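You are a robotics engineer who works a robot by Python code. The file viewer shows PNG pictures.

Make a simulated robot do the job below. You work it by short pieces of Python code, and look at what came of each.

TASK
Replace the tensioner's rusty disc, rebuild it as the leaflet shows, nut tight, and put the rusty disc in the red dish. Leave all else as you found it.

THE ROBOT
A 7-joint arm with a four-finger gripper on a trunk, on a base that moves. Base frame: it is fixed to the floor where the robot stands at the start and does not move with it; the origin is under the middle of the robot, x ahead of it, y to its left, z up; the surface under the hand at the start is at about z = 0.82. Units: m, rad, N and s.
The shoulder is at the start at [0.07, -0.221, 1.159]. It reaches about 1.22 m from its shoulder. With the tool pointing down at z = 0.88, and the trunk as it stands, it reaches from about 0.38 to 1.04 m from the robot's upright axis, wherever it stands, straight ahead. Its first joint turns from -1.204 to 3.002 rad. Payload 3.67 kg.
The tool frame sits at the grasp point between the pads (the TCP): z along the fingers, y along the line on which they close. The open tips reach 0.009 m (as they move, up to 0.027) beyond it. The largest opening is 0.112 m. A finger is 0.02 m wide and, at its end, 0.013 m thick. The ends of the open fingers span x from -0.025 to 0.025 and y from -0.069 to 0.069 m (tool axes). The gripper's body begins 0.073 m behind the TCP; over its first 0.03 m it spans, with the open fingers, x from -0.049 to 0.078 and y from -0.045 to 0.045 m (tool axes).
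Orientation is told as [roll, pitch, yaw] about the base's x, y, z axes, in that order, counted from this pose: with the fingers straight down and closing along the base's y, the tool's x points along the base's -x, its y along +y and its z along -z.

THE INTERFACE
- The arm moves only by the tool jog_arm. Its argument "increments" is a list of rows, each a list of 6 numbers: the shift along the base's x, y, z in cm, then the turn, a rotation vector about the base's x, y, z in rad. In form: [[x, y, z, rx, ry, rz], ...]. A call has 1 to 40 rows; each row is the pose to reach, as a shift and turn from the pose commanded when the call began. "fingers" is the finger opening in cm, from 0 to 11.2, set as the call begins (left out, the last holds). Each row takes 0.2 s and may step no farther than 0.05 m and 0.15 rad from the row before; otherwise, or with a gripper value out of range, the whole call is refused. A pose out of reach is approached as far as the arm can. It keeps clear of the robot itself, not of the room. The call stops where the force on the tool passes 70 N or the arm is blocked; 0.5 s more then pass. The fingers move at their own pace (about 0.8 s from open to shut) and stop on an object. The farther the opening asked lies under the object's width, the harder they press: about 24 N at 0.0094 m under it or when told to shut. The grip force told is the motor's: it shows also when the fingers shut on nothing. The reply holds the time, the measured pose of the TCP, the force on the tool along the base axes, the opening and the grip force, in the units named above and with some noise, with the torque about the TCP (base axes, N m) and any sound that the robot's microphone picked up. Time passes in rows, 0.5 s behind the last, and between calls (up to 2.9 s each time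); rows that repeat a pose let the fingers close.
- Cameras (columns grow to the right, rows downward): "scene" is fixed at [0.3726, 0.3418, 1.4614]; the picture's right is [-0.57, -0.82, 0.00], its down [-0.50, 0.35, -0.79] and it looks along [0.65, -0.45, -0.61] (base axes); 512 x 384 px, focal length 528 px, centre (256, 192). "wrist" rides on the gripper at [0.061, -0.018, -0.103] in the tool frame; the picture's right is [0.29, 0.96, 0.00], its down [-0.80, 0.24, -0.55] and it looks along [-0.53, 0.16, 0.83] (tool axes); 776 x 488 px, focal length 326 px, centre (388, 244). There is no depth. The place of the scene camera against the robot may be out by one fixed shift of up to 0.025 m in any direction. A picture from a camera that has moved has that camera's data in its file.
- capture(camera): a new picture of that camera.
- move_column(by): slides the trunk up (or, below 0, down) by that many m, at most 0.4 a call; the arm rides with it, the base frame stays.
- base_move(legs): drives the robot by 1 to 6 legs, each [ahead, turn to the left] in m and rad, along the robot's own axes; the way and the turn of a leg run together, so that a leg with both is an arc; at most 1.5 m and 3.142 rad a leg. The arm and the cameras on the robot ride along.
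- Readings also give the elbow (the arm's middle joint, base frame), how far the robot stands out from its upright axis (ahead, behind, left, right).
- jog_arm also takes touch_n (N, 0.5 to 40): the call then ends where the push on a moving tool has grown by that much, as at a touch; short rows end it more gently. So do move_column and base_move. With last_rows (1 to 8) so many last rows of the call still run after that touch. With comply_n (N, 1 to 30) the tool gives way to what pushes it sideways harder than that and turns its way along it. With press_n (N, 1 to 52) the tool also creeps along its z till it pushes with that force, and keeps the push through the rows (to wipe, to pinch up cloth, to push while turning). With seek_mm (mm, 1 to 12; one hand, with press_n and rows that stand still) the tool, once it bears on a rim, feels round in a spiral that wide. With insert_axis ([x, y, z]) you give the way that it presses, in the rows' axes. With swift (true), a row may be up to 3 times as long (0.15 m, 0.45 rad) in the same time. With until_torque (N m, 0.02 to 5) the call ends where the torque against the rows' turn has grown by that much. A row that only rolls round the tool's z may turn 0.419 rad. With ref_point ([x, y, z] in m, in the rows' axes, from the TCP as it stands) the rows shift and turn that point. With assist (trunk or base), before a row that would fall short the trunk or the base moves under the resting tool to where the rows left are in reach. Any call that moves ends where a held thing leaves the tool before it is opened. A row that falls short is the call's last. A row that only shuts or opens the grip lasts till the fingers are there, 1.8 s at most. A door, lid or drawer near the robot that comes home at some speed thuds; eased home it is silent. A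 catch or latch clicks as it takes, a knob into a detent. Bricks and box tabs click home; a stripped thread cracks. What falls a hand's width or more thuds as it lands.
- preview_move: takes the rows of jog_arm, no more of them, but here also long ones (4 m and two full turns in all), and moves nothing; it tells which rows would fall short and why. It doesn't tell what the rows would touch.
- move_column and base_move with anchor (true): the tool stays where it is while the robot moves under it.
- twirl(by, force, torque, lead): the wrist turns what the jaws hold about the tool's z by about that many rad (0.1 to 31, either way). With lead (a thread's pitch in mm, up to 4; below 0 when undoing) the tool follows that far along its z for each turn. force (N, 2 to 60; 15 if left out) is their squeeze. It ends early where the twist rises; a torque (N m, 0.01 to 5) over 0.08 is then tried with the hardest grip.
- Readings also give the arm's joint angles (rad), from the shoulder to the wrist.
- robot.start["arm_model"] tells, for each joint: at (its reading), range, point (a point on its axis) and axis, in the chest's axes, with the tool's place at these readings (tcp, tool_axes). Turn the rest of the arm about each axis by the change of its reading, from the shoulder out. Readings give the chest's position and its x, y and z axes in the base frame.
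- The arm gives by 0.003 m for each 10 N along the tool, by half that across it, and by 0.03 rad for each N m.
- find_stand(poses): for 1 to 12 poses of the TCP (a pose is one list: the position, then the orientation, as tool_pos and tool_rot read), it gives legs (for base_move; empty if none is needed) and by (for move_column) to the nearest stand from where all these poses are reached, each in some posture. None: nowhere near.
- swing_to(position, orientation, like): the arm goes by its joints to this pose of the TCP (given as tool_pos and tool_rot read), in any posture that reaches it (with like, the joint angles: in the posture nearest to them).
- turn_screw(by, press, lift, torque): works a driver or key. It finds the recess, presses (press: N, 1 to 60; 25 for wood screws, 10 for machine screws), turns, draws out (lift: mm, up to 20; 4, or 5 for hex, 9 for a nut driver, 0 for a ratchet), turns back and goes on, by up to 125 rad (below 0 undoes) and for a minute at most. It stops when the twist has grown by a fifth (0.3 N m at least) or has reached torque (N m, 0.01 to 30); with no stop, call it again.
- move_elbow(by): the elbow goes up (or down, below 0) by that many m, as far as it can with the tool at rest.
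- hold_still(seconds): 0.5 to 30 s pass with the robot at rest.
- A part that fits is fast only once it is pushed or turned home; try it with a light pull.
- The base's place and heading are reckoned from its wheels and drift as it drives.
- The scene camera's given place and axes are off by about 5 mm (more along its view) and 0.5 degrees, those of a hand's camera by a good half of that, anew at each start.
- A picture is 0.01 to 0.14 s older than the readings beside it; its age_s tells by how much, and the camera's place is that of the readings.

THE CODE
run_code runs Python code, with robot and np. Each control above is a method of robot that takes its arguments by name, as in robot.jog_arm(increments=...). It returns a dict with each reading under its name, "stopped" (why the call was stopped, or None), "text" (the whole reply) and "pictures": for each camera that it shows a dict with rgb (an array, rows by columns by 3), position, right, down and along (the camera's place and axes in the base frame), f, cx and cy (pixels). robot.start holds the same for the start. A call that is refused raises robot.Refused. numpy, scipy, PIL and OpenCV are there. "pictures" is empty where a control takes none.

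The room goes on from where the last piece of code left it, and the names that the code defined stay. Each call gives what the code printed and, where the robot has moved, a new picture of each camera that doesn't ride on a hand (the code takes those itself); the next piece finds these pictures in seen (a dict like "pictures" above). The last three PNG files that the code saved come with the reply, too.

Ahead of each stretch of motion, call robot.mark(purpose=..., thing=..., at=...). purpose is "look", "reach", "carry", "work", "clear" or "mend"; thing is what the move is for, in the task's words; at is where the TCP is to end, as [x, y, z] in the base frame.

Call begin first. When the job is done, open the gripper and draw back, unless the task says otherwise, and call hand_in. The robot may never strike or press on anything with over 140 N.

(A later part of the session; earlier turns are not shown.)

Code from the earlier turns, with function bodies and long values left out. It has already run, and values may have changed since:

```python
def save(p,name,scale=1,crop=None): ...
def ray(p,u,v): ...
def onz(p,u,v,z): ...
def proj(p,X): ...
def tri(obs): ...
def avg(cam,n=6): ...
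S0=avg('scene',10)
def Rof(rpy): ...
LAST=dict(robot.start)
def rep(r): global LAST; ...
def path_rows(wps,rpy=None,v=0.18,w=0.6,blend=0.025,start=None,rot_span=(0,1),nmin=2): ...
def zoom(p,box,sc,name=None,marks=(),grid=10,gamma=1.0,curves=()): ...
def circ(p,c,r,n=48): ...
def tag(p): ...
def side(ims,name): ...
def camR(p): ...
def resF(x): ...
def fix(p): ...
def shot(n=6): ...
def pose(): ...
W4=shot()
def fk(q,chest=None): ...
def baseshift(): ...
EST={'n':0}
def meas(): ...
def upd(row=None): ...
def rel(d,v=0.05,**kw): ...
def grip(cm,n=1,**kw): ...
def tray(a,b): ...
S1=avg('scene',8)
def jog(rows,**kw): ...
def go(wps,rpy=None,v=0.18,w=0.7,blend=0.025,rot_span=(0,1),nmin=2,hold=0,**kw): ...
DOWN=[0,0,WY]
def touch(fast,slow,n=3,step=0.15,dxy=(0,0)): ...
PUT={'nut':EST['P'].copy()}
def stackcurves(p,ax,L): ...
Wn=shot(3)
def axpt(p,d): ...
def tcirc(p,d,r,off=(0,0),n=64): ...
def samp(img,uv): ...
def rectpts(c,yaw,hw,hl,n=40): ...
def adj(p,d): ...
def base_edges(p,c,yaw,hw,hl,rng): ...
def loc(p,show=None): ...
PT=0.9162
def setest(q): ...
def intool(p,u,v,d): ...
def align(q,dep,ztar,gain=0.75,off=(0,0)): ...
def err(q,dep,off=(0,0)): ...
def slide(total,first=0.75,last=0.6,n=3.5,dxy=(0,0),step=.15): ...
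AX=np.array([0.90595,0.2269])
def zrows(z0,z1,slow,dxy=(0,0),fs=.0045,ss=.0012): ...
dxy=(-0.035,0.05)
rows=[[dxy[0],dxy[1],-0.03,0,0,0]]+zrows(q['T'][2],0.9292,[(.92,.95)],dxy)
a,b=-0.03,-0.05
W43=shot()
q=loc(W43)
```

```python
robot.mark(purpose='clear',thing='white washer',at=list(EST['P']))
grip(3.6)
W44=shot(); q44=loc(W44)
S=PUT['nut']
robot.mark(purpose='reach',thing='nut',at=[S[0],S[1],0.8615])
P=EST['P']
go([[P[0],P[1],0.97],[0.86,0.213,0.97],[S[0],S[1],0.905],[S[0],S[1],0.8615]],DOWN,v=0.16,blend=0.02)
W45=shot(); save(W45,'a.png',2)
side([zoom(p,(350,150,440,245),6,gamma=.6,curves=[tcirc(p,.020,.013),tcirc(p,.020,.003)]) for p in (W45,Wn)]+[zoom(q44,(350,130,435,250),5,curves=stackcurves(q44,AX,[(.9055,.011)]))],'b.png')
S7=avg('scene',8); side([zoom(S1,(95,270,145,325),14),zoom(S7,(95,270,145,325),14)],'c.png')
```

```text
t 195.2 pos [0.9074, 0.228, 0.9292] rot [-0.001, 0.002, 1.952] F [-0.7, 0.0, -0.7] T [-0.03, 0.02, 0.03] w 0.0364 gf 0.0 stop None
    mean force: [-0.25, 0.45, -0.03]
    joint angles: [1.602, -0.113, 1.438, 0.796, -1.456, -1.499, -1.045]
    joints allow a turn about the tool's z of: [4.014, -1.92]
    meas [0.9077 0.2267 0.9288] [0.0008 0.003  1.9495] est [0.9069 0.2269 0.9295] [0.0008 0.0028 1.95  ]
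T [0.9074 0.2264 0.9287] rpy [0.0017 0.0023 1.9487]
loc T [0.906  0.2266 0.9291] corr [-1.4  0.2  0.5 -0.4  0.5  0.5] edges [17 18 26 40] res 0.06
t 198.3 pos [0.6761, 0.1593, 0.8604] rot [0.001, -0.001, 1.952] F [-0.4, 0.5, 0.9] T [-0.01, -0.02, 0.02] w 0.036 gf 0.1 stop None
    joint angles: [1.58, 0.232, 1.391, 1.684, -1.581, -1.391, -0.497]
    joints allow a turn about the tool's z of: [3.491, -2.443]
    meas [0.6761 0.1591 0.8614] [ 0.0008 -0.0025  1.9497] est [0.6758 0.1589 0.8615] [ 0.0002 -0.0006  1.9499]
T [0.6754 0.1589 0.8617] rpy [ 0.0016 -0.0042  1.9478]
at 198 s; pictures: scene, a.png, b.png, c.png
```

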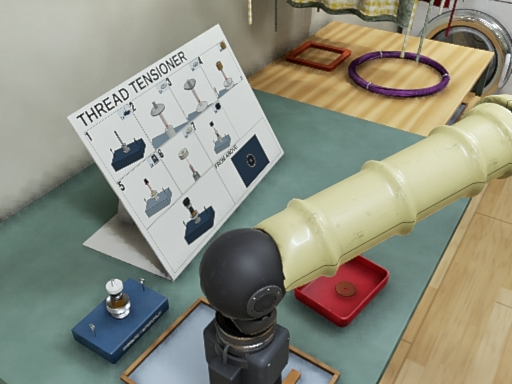

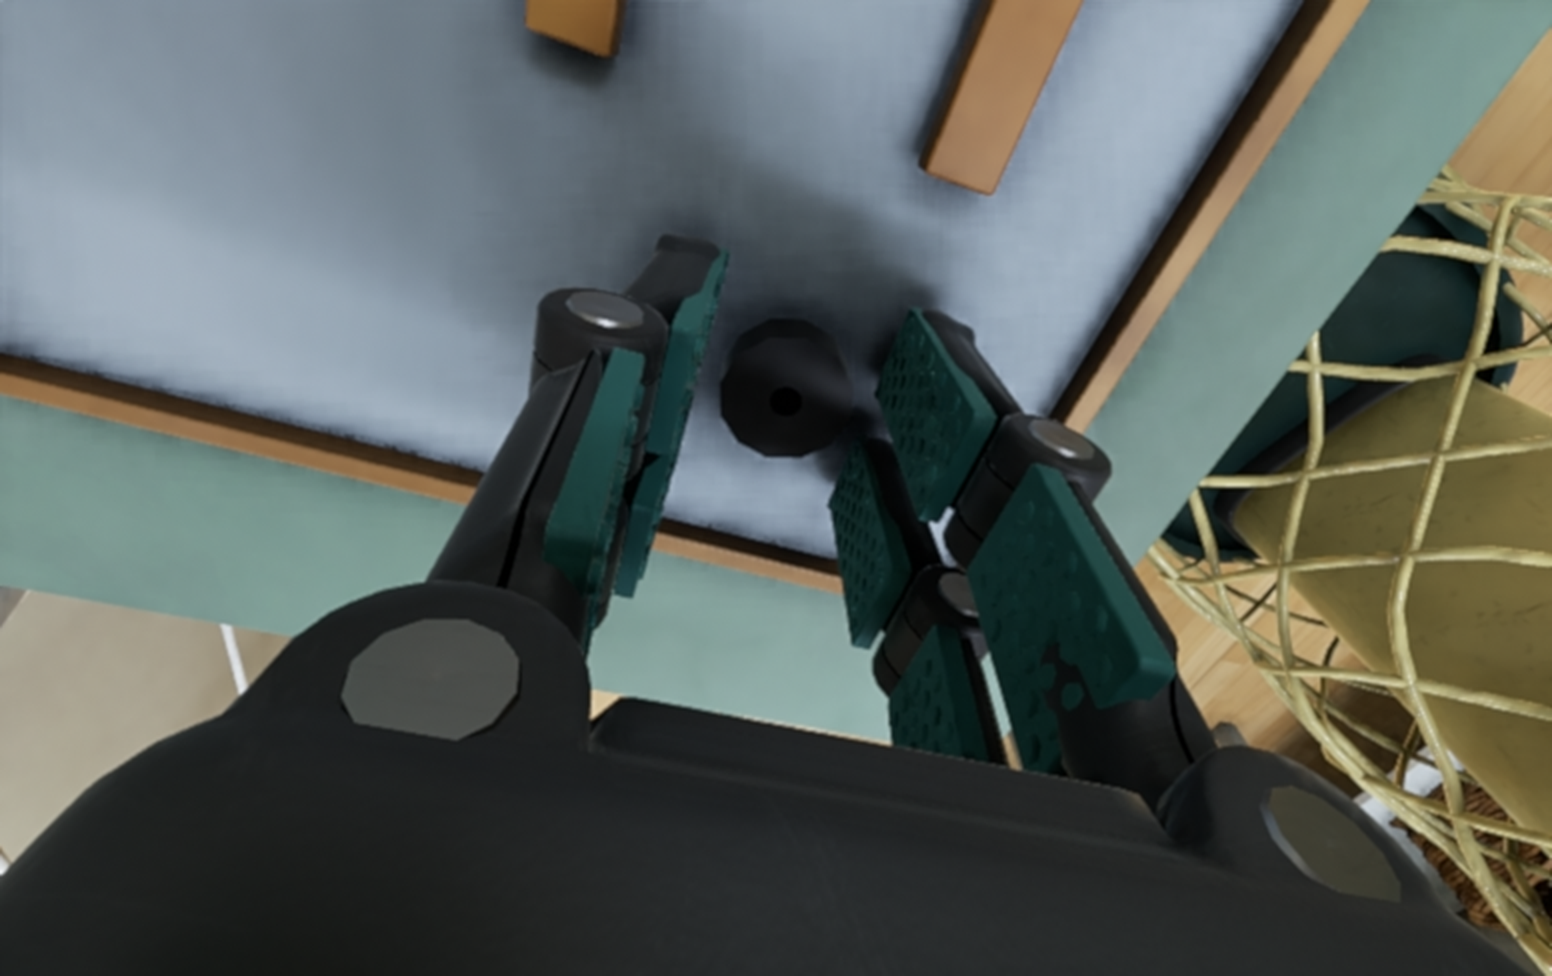

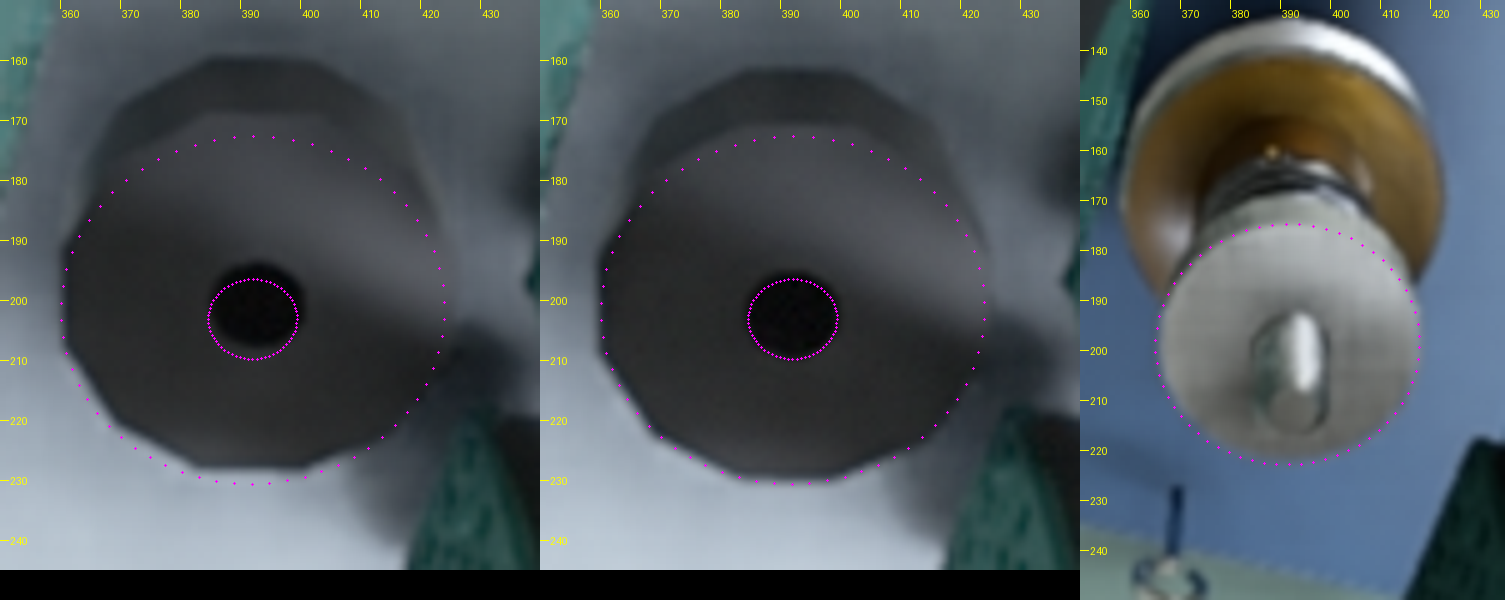

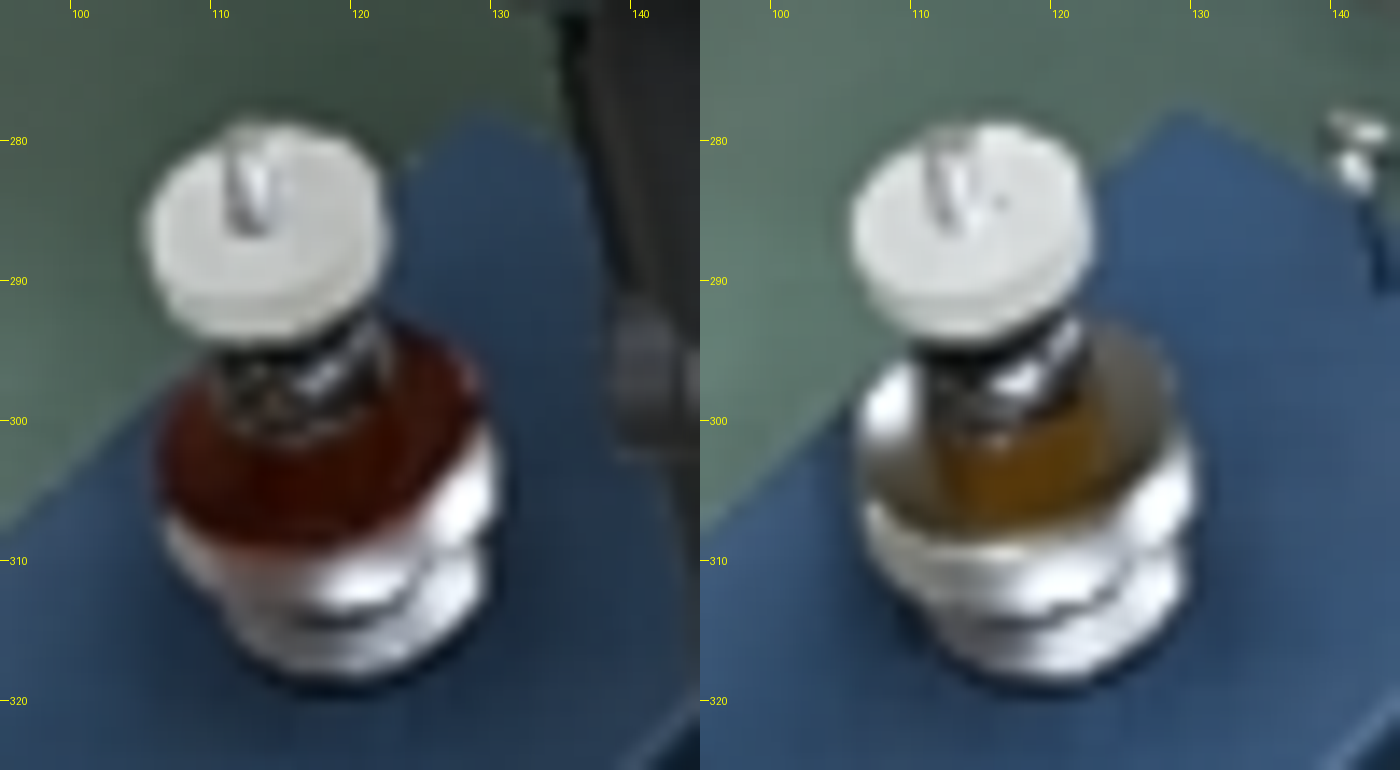

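```python
grip(1.55,1)
assert 0.022<LAST['grip_width']<0.027
robot.mark(purpose='carry',thing='nut (onto the post)',at=[*AX,0.947])
P=EST['P']; NY=3.1
go([[P[0],P[1],0.91],[0.86,0.213,0.982],[*AX,0.982],[*AX,0.9555]],[0,0,NY],v=0.14,blend=0.018,hold=1,rot_span=(0.08,0.88))
W46=shot(); q=loc(W46); err(q,.035)
zoom(q,(340,110,450,245),7,'b.png',curves=stackcurves(q,AX,[(PT,.0025),(.9055,.011),(.873,.016)])+[tcirc(q,.021,.013),tcirc(q,.021,.003)])
```

```text
t 199.1 pos [0.6762, 0.1592, 0.8604] rot [0.001, -0.003, 1.952] F [-0.3, -0.4, 0.2] T [0.01, -0.01, 0.01] w 0.024 gf 19.1 stop None
    mean force: [-0.22, 0.09, 0.1]
    joint angles: [1.58, 0.232, 1.389, 1.684, -1.58, -1.391, -0.499]
    joints allow a turn about the tool's z of: [3.491, -2.443]
    meas [0.676  0.1589 0.8611] [ 0.0015 -0.0029  1.9503] est [0.6759 0.1589 0.8614] [ 0.0005 -0.0012  1.95  ]
t 202.6 pos [0.9051, 0.2282, 0.9541] rot [-0.002, 0.0, 3.102] F [0.1, -0.3, 0.7] T [0.02, 0.01, 0.0] w 0.024 gf 19.2 stop None
    joint angles: [1.62, -0.11, 1.48, 0.803, -1.468, -1.534, -2.192]
    joints allow a turn about the tool's z of: [5.236, -0.698]
    meas [0.9055 0.2286 0.9554] [-0.001  -0.0003  3.1006] est [0.9058 0.2273 0.9555] [-0.0002 -0.0001  3.1001]
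T [0.9049 0.2283 0.9557] rpy [ 0.0008 -0.0013  3.0987]
loc T [0.9051 0.2279 0.9553] corr [ 0.2 -0.4 -0.4  0.  -0.2  0.9] edges [ 0  0 21 35] res 0.05
err mm [ 0.9107 -0.9648]
at 203 s; pictures: scene, b.png
```

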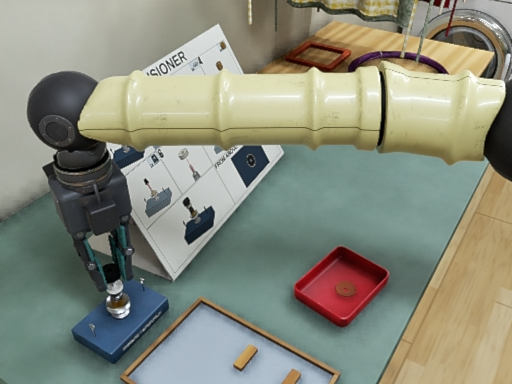

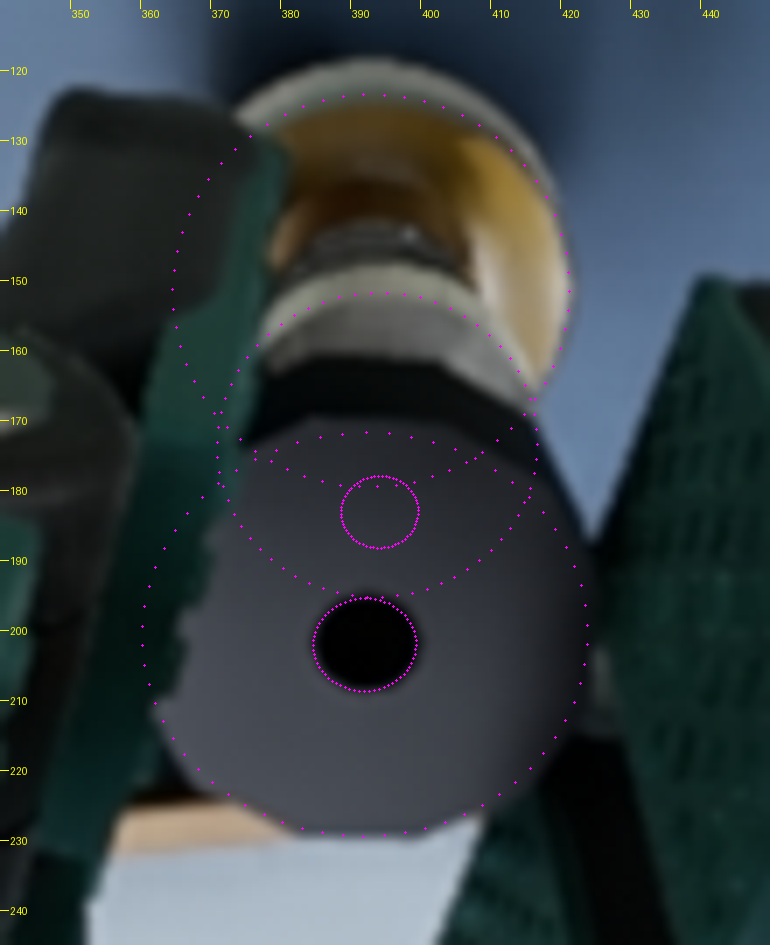

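```python
dxy=(0.06,-0.06)
rows=[[dxy[0],dxy[1],-0.03,0,0,0]]+zrows(q['T'][2],0.943,[(.92,.96)],dxy,ss=.001); print(len(rows))
jog(rows,touch_n=4)
W47=shot(); q=loc(W47); err(q,.035)
S8=avg('scene',8)
side([zoom(q,(340,110,450,245),6,curves=stackcurves(q,AX,[(PT,.0025),(.9055,.011),(.873,.016)])+[tcirc(q,.021,.013),tcirc(q,.021,.003)]),zoom(S8,(90,255,145,325),11)],'b.png')
```

```text
14
t 205.7 pos [0.9066, 0.2272, 0.9444] rot [-0.005, 0.002, 3.099] F [1.7, 4.3, -1.0] T [0.12, -0.1, -0.03] w 0.024 gf 18.7 stop stopped in row 13: the force on the tool changed by as much as was asked; the commanded pose now lies on the row's line, as far along as the tool got
    joint angles: [1.613, -0.101, 1.471, 0.817, -1.466, -1.517, -2.187]
    joints allow a turn about the tool's z of: [5.236, -0.698]
    stopped in row 13: the force on the tool changed by as much as was asked; the commanded pose now lies on the row's line, as far along as the tool got
    meas [0.9063 0.227  0.9458] [-0.0062  0.0019  3.0998] est [0.9063 0.227  0.9458] [-0.0062  0.0019  3.0998]
T [0.9062 0.2263 0.946 ] rpy [-0.0064  0.002   3.1   ]
loc T [0.9061 0.2266 0.9449] corr [-0.1  0.3 -1.   0.1 -0.  -1.9] edges [ 0  0 19 36] res 0.09
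err mm [-0.2193  0.0503]
at 206 s; pictures: scene, b.png
```

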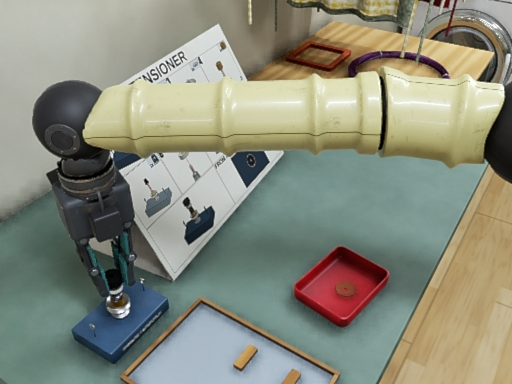

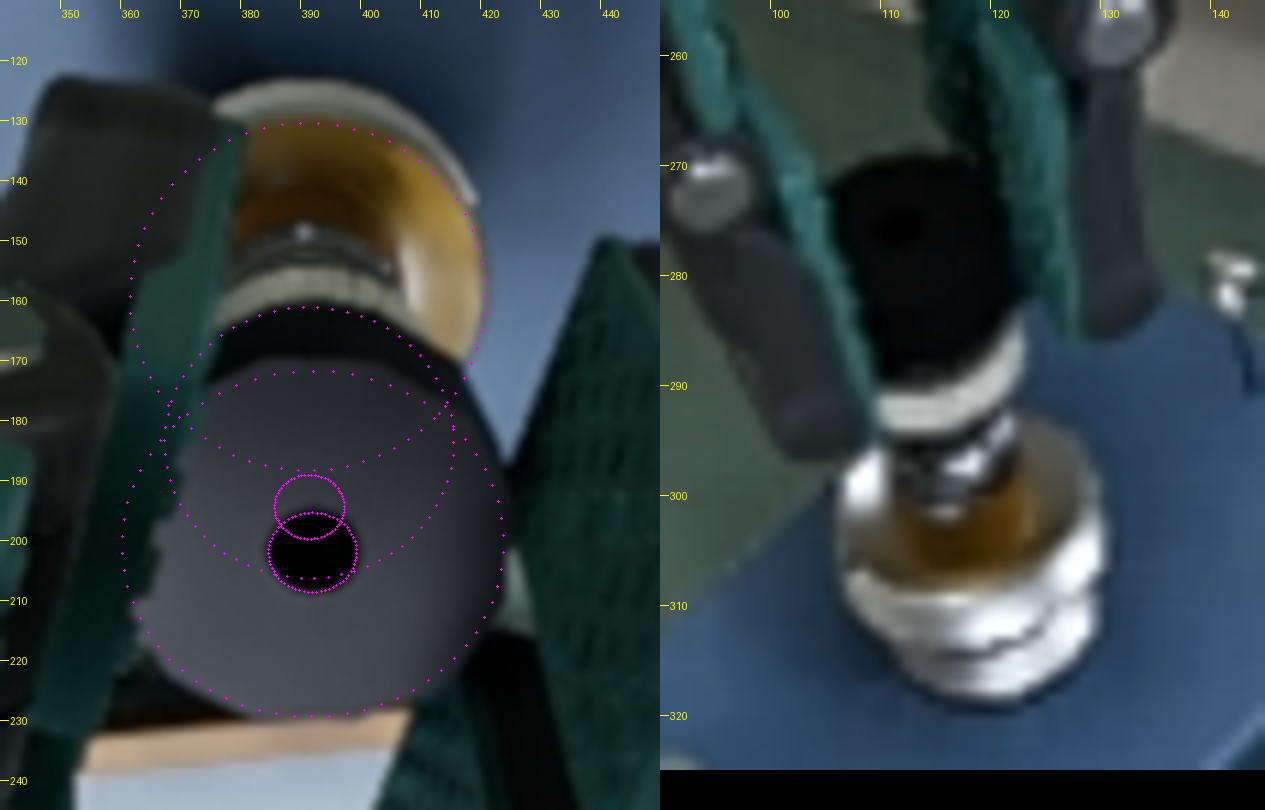

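```python
robot.mark(purpose='work',thing='nut (screw on)',at=[*AX,0.941])
rows=[[0.02,0.06,0,0,0,0]]+[[0.02,0.06,0,0,0,-float(a)] for a in np.r_[0.1,np.arange(0.3,4.6,0.28),4.65]]
print(robot.preview_move(increments=rows)['text'])
jog(rows,press_n=4,until_torque=0.15)
W48=shot(); q=loc(W48); err(q,.035)
S9=baseshift()
side([zoom(q,(340,110,450,245),6,curves=stackcurves(q,AX,[(PT,.0025),(.873,.016)])+[tcirc(q,.021,.013),tcirc(q,.021,.003)]),zoom(S9,(90,255,145,325),11)],'b.png')
```

```text
every row is in reach
t 210.1 pos [0.9063, 0.2282, 0.943] rot [0.004, -0.001, -1.544] F [4.6, 2.4, 3.9] T [0.18, -0.04, -0.01] w 0.024 gf 18.8 stop None
    joint angles: [1.843, -0.206, 0.878, 0.806, -0.833, -1.271, 2.344]
    joints allow a turn about the tool's z of: [0.698, -5.411]
    meas [0.9066 0.228  0.9431] [ 0.0038 -0.     -1.5447] est [0.9066 0.228  0.9431] [ 0.0038 -0.     -1.5447]
T [0.9069 0.2268 0.9424] rpy [ 0.0032  0.0005 -1.5455]
loc T [0.9059 0.2259 0.9435] corr [-0.9 -0.9  1.   3.1  0.7 -3.3] edges [22 21 40 10] res 0.09
err mm [-0.0664  0.8449]
base shift px ((0.21775021643001224, -0.18145489524758673), 1.0204568597080956)
at 210 s; pictures: scene, b.png
```

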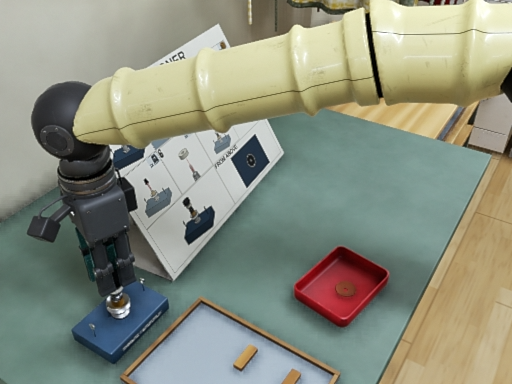

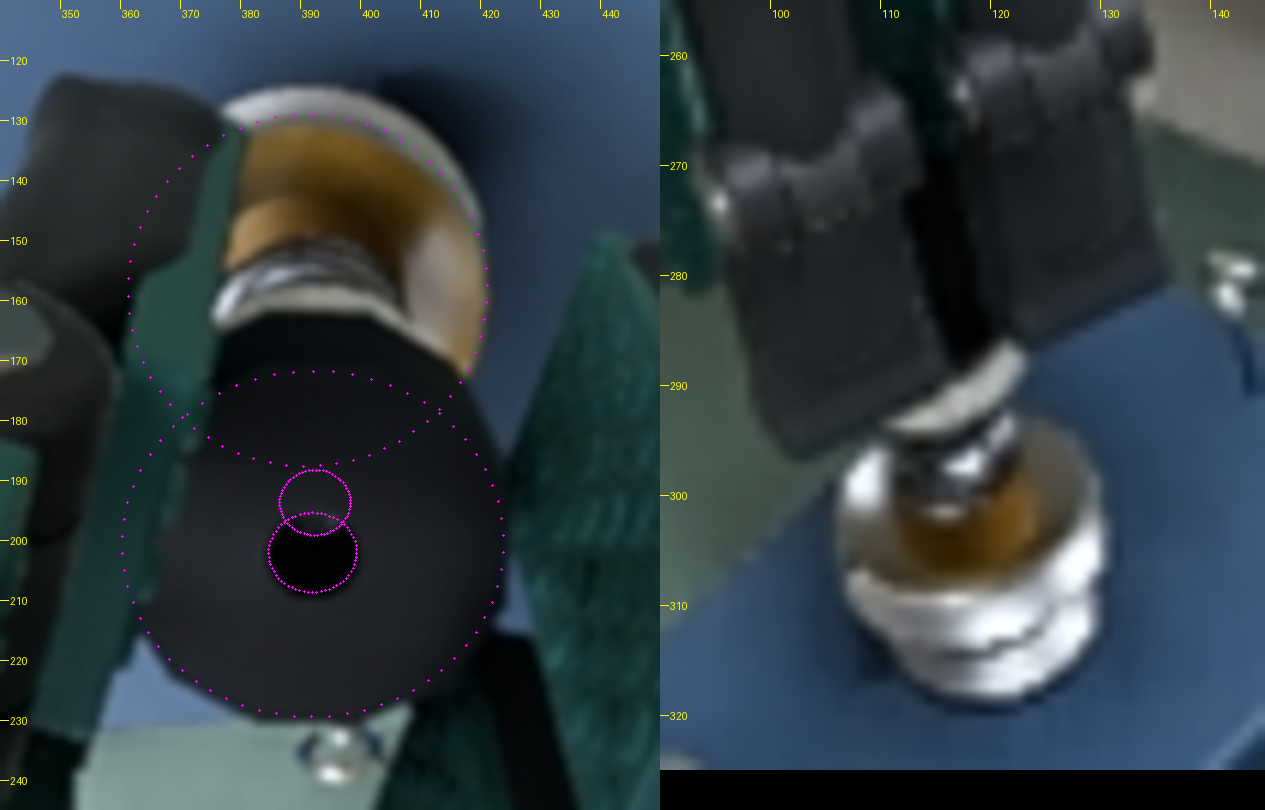

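```python
r=rep(robot.twirl(by=31,force=15,torque=0.25,lead=1.0)); upd()
W49=shot(); q=loc(W49)
S10=baseshift()
side([zoom(q,(340,110,450,245),6,gamma=.7,curves=stackcurves(q,AX,[(PT,.0025),(.920,.013)])),zoom(W4,(340,110,450,245),6,gamma=.7)],'a.png')
side([zoom(S0,(90,255,145,325),11),zoom(S10,(90,255,145,325),11)],'b.png')
```

```text
t 272.5 pos [0.9069, 0.2276, 0.9364] rot [0.0, 0.002, 0.574] F [1.0, 0.4, -0.1] T [-0.03, -0.04, -0.01] w 0.0369 gf 0.0 stop the twist at the wrist rose to the torque asked for
    mean force: [-0.69, 0.3, 0.34]
    joint angles: [1.871, -0.243, 0.759, 0.798, -0.696, -1.236, 0.18]
    fingers rolled: 20.822
    strokes: 10
    stopped: the twist at the wrist rose to the torque asked for
    meas [0.9069 0.2271 0.9362] [0.0001 0.0017 0.5731] est [0.9069 0.2271 0.9362] [0.0001 0.0017 0.5731]
T [0.9067 0.2261 0.9366] rpy [-0.0001  0.0005  0.5711]
loc T [0.9064 0.2269 0.9363] corr [-0.3  0.8 -0.2  0.2  0.4  2.1] edges [ 7  0 12 35] res 0.07
base shift px ((0.20373171325041284, -0.1281504078325355), 1.0605031331102155)
at 273 s; pictures: scene, a.png, b.png
```

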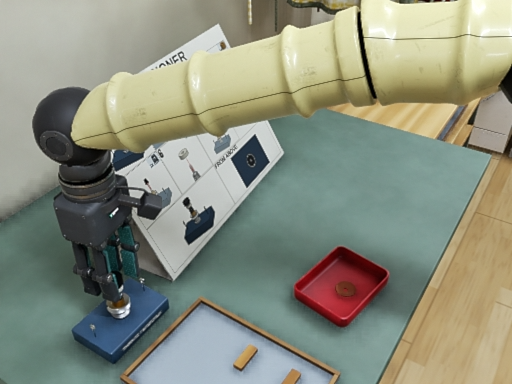

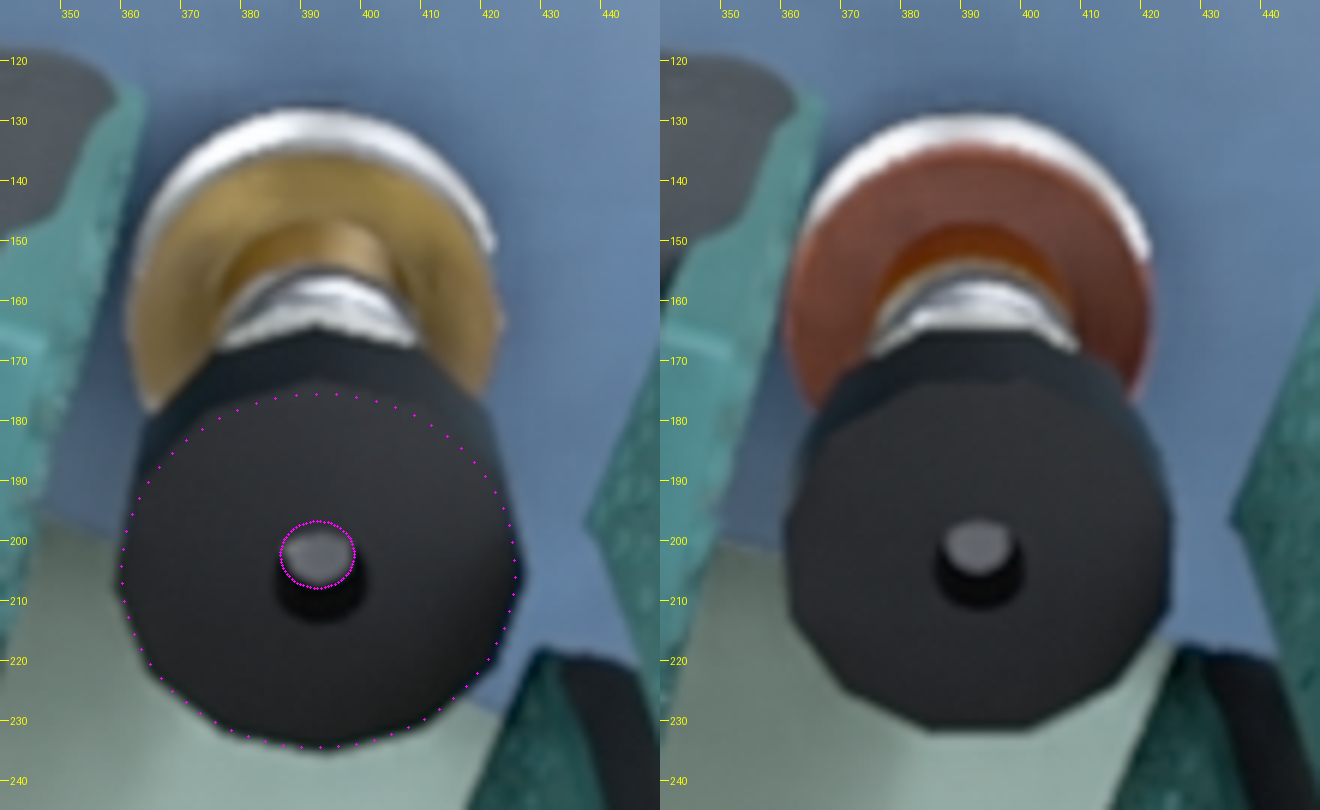

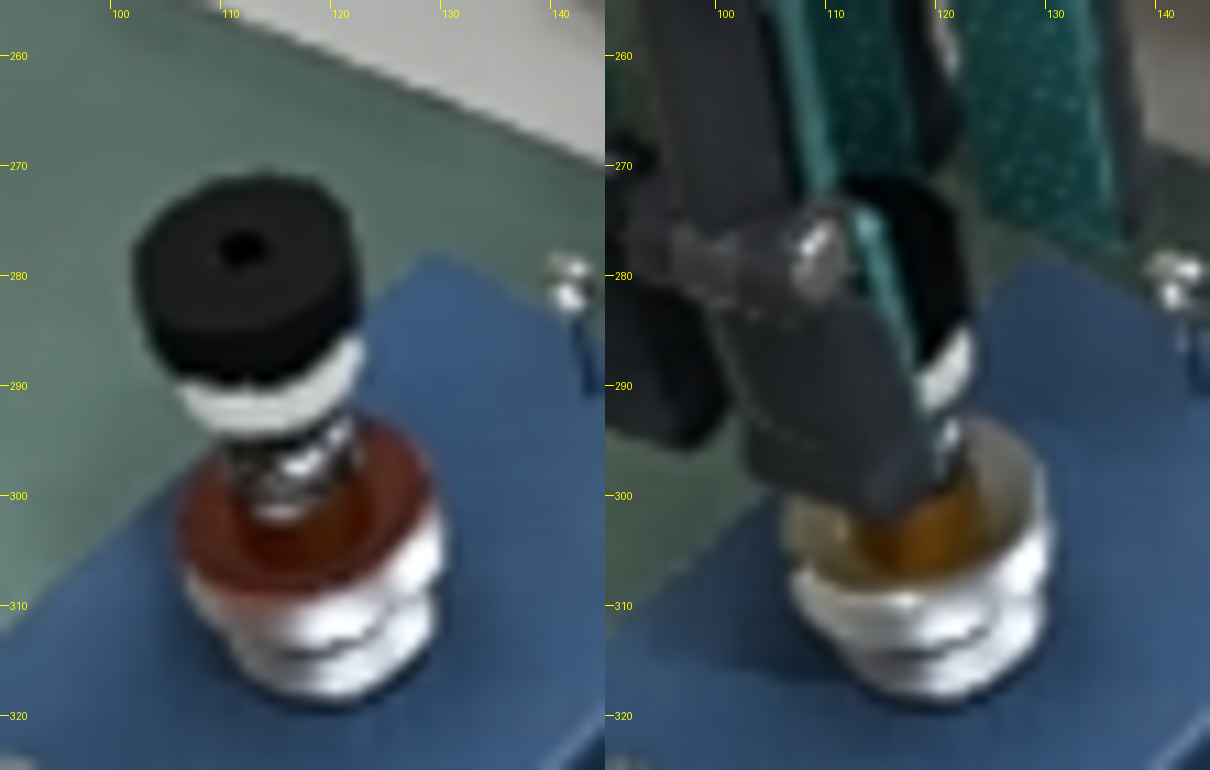

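```python
robot.mark(purpose='clear',thing='tensioner',at=[0.79,0.14,1.02])
P=EST['P']
go([[P[0],P[1],1.0],[0.79,0.14,1.02]],None,v=0.16,blend=0.03,fingers=8)
S11=baseshift(); W50=shot()
side([zoom(S0,(0,0,512,384),2,grid=0).resize((768,576)),zoom(S11,(0,0,512,384),2,grid=0).resize((768,576))],'a.png')
side([zoom(S0,(90,255,145,325),11),zoom(S11,(90,255,145,325),11)],'b.png'); save(W50,'c.png',2)
```

```text
t 274.7 pos [0.7887, 0.1409, 1.0196] rot [0.0, 0.0, 0.574] F [-0.7, 1.2, 0.0] T [-0.02, -0.01, 0.0] w 0.0795 gf 0.0 stop None
    joint angles: [2.199, -0.019, 0.768, 1.412, -0.689, -1.058, 0.337]
    joints allow a turn about the tool's z of: [2.094, -3.491]
    meas [0.7889 0.1407 1.0196] [-0.0003 -0.0004  0.5732] est [0.7895 0.1404 1.0198] [-0.0001  0.0006  0.5731]
base shift px ((0.25068144366930767, -0.16638182304855675), 1.0398531968875393)
T [0.7882 0.1397 1.0196] rpy [-0.0006  0.0001  0.5716]
at 275 s; pictures: scene, a.png, b.png, c.png
```

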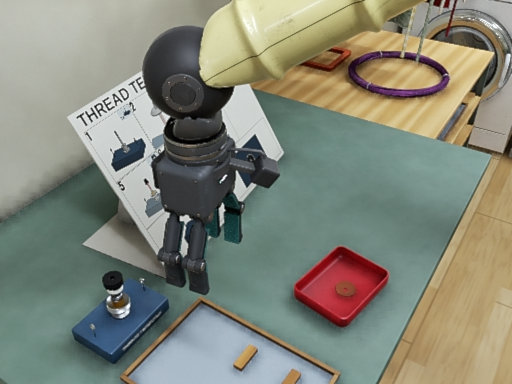

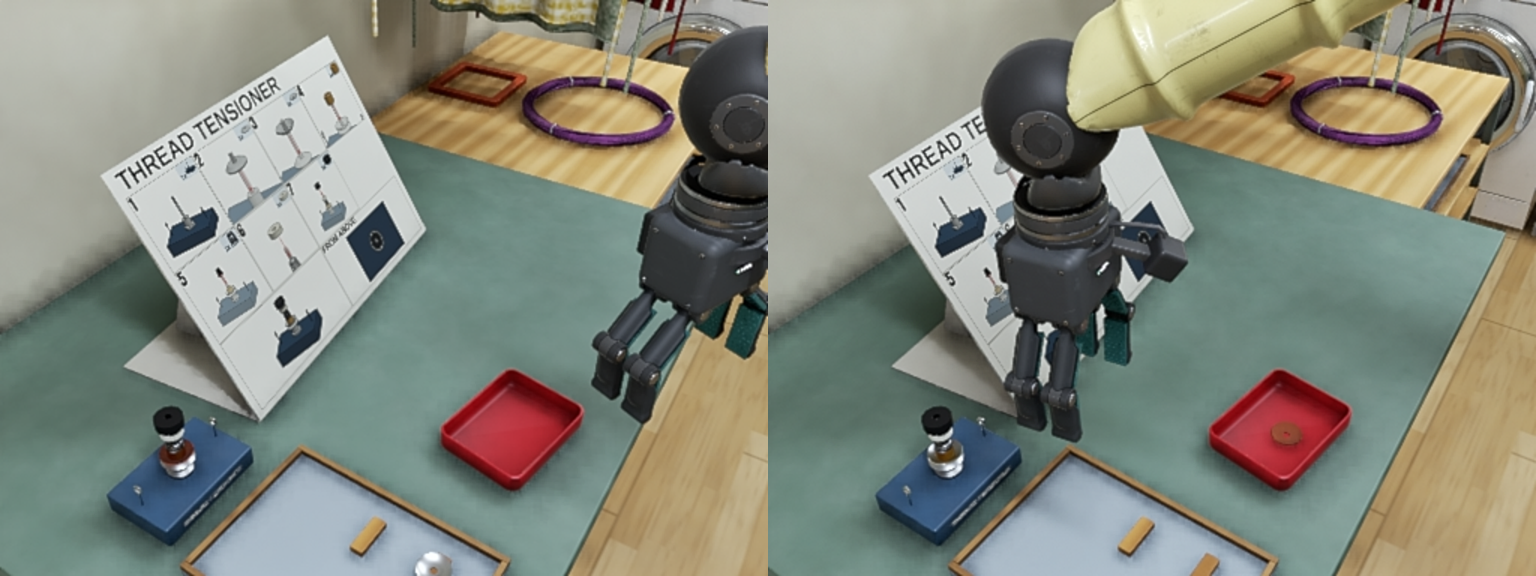

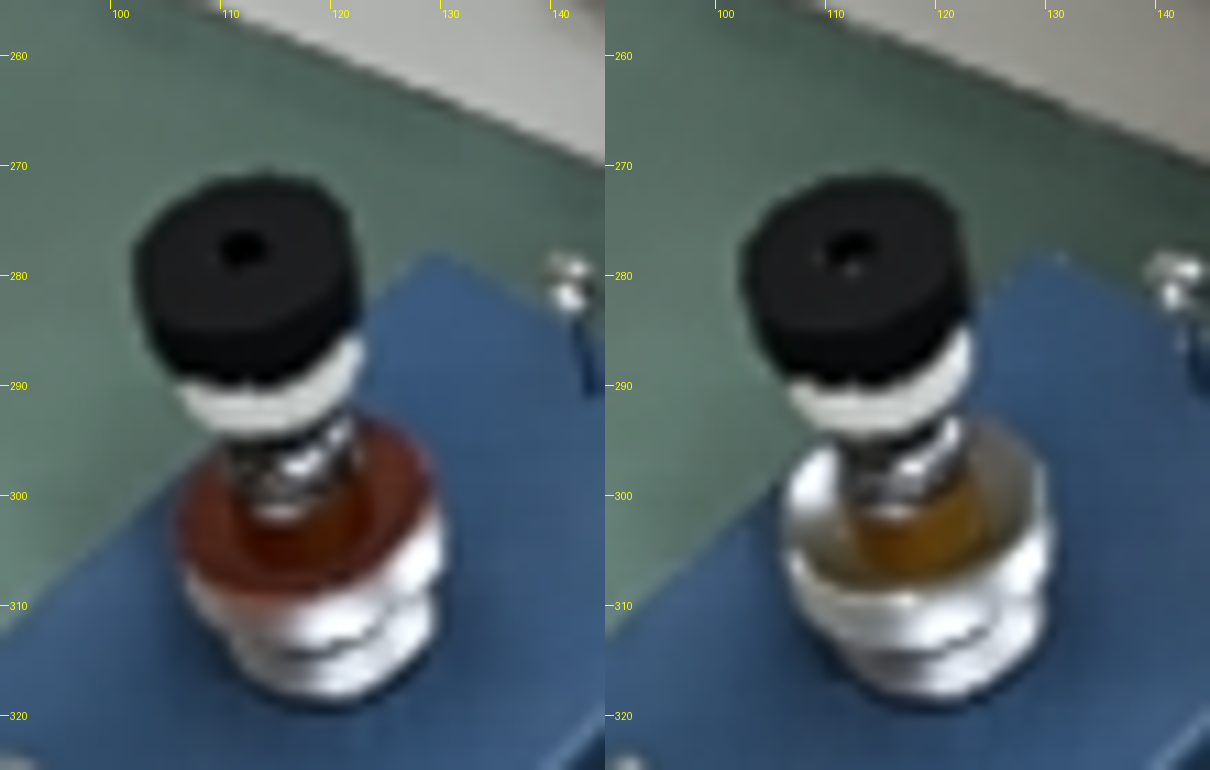

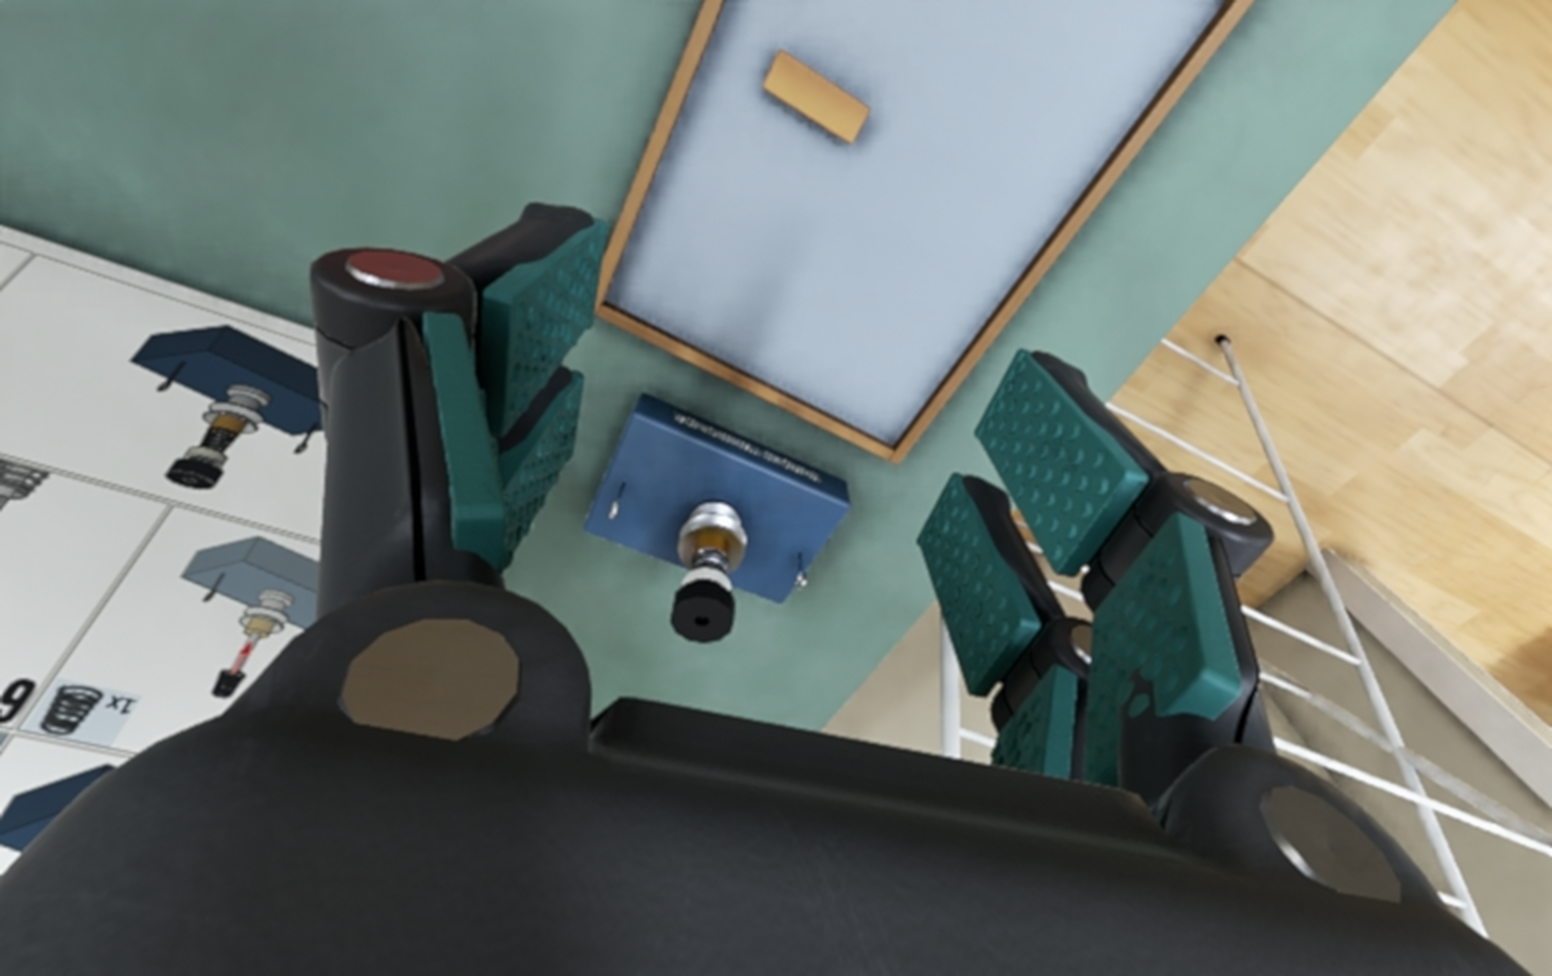

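Request:
hand_in()

```text
Handed in.
```

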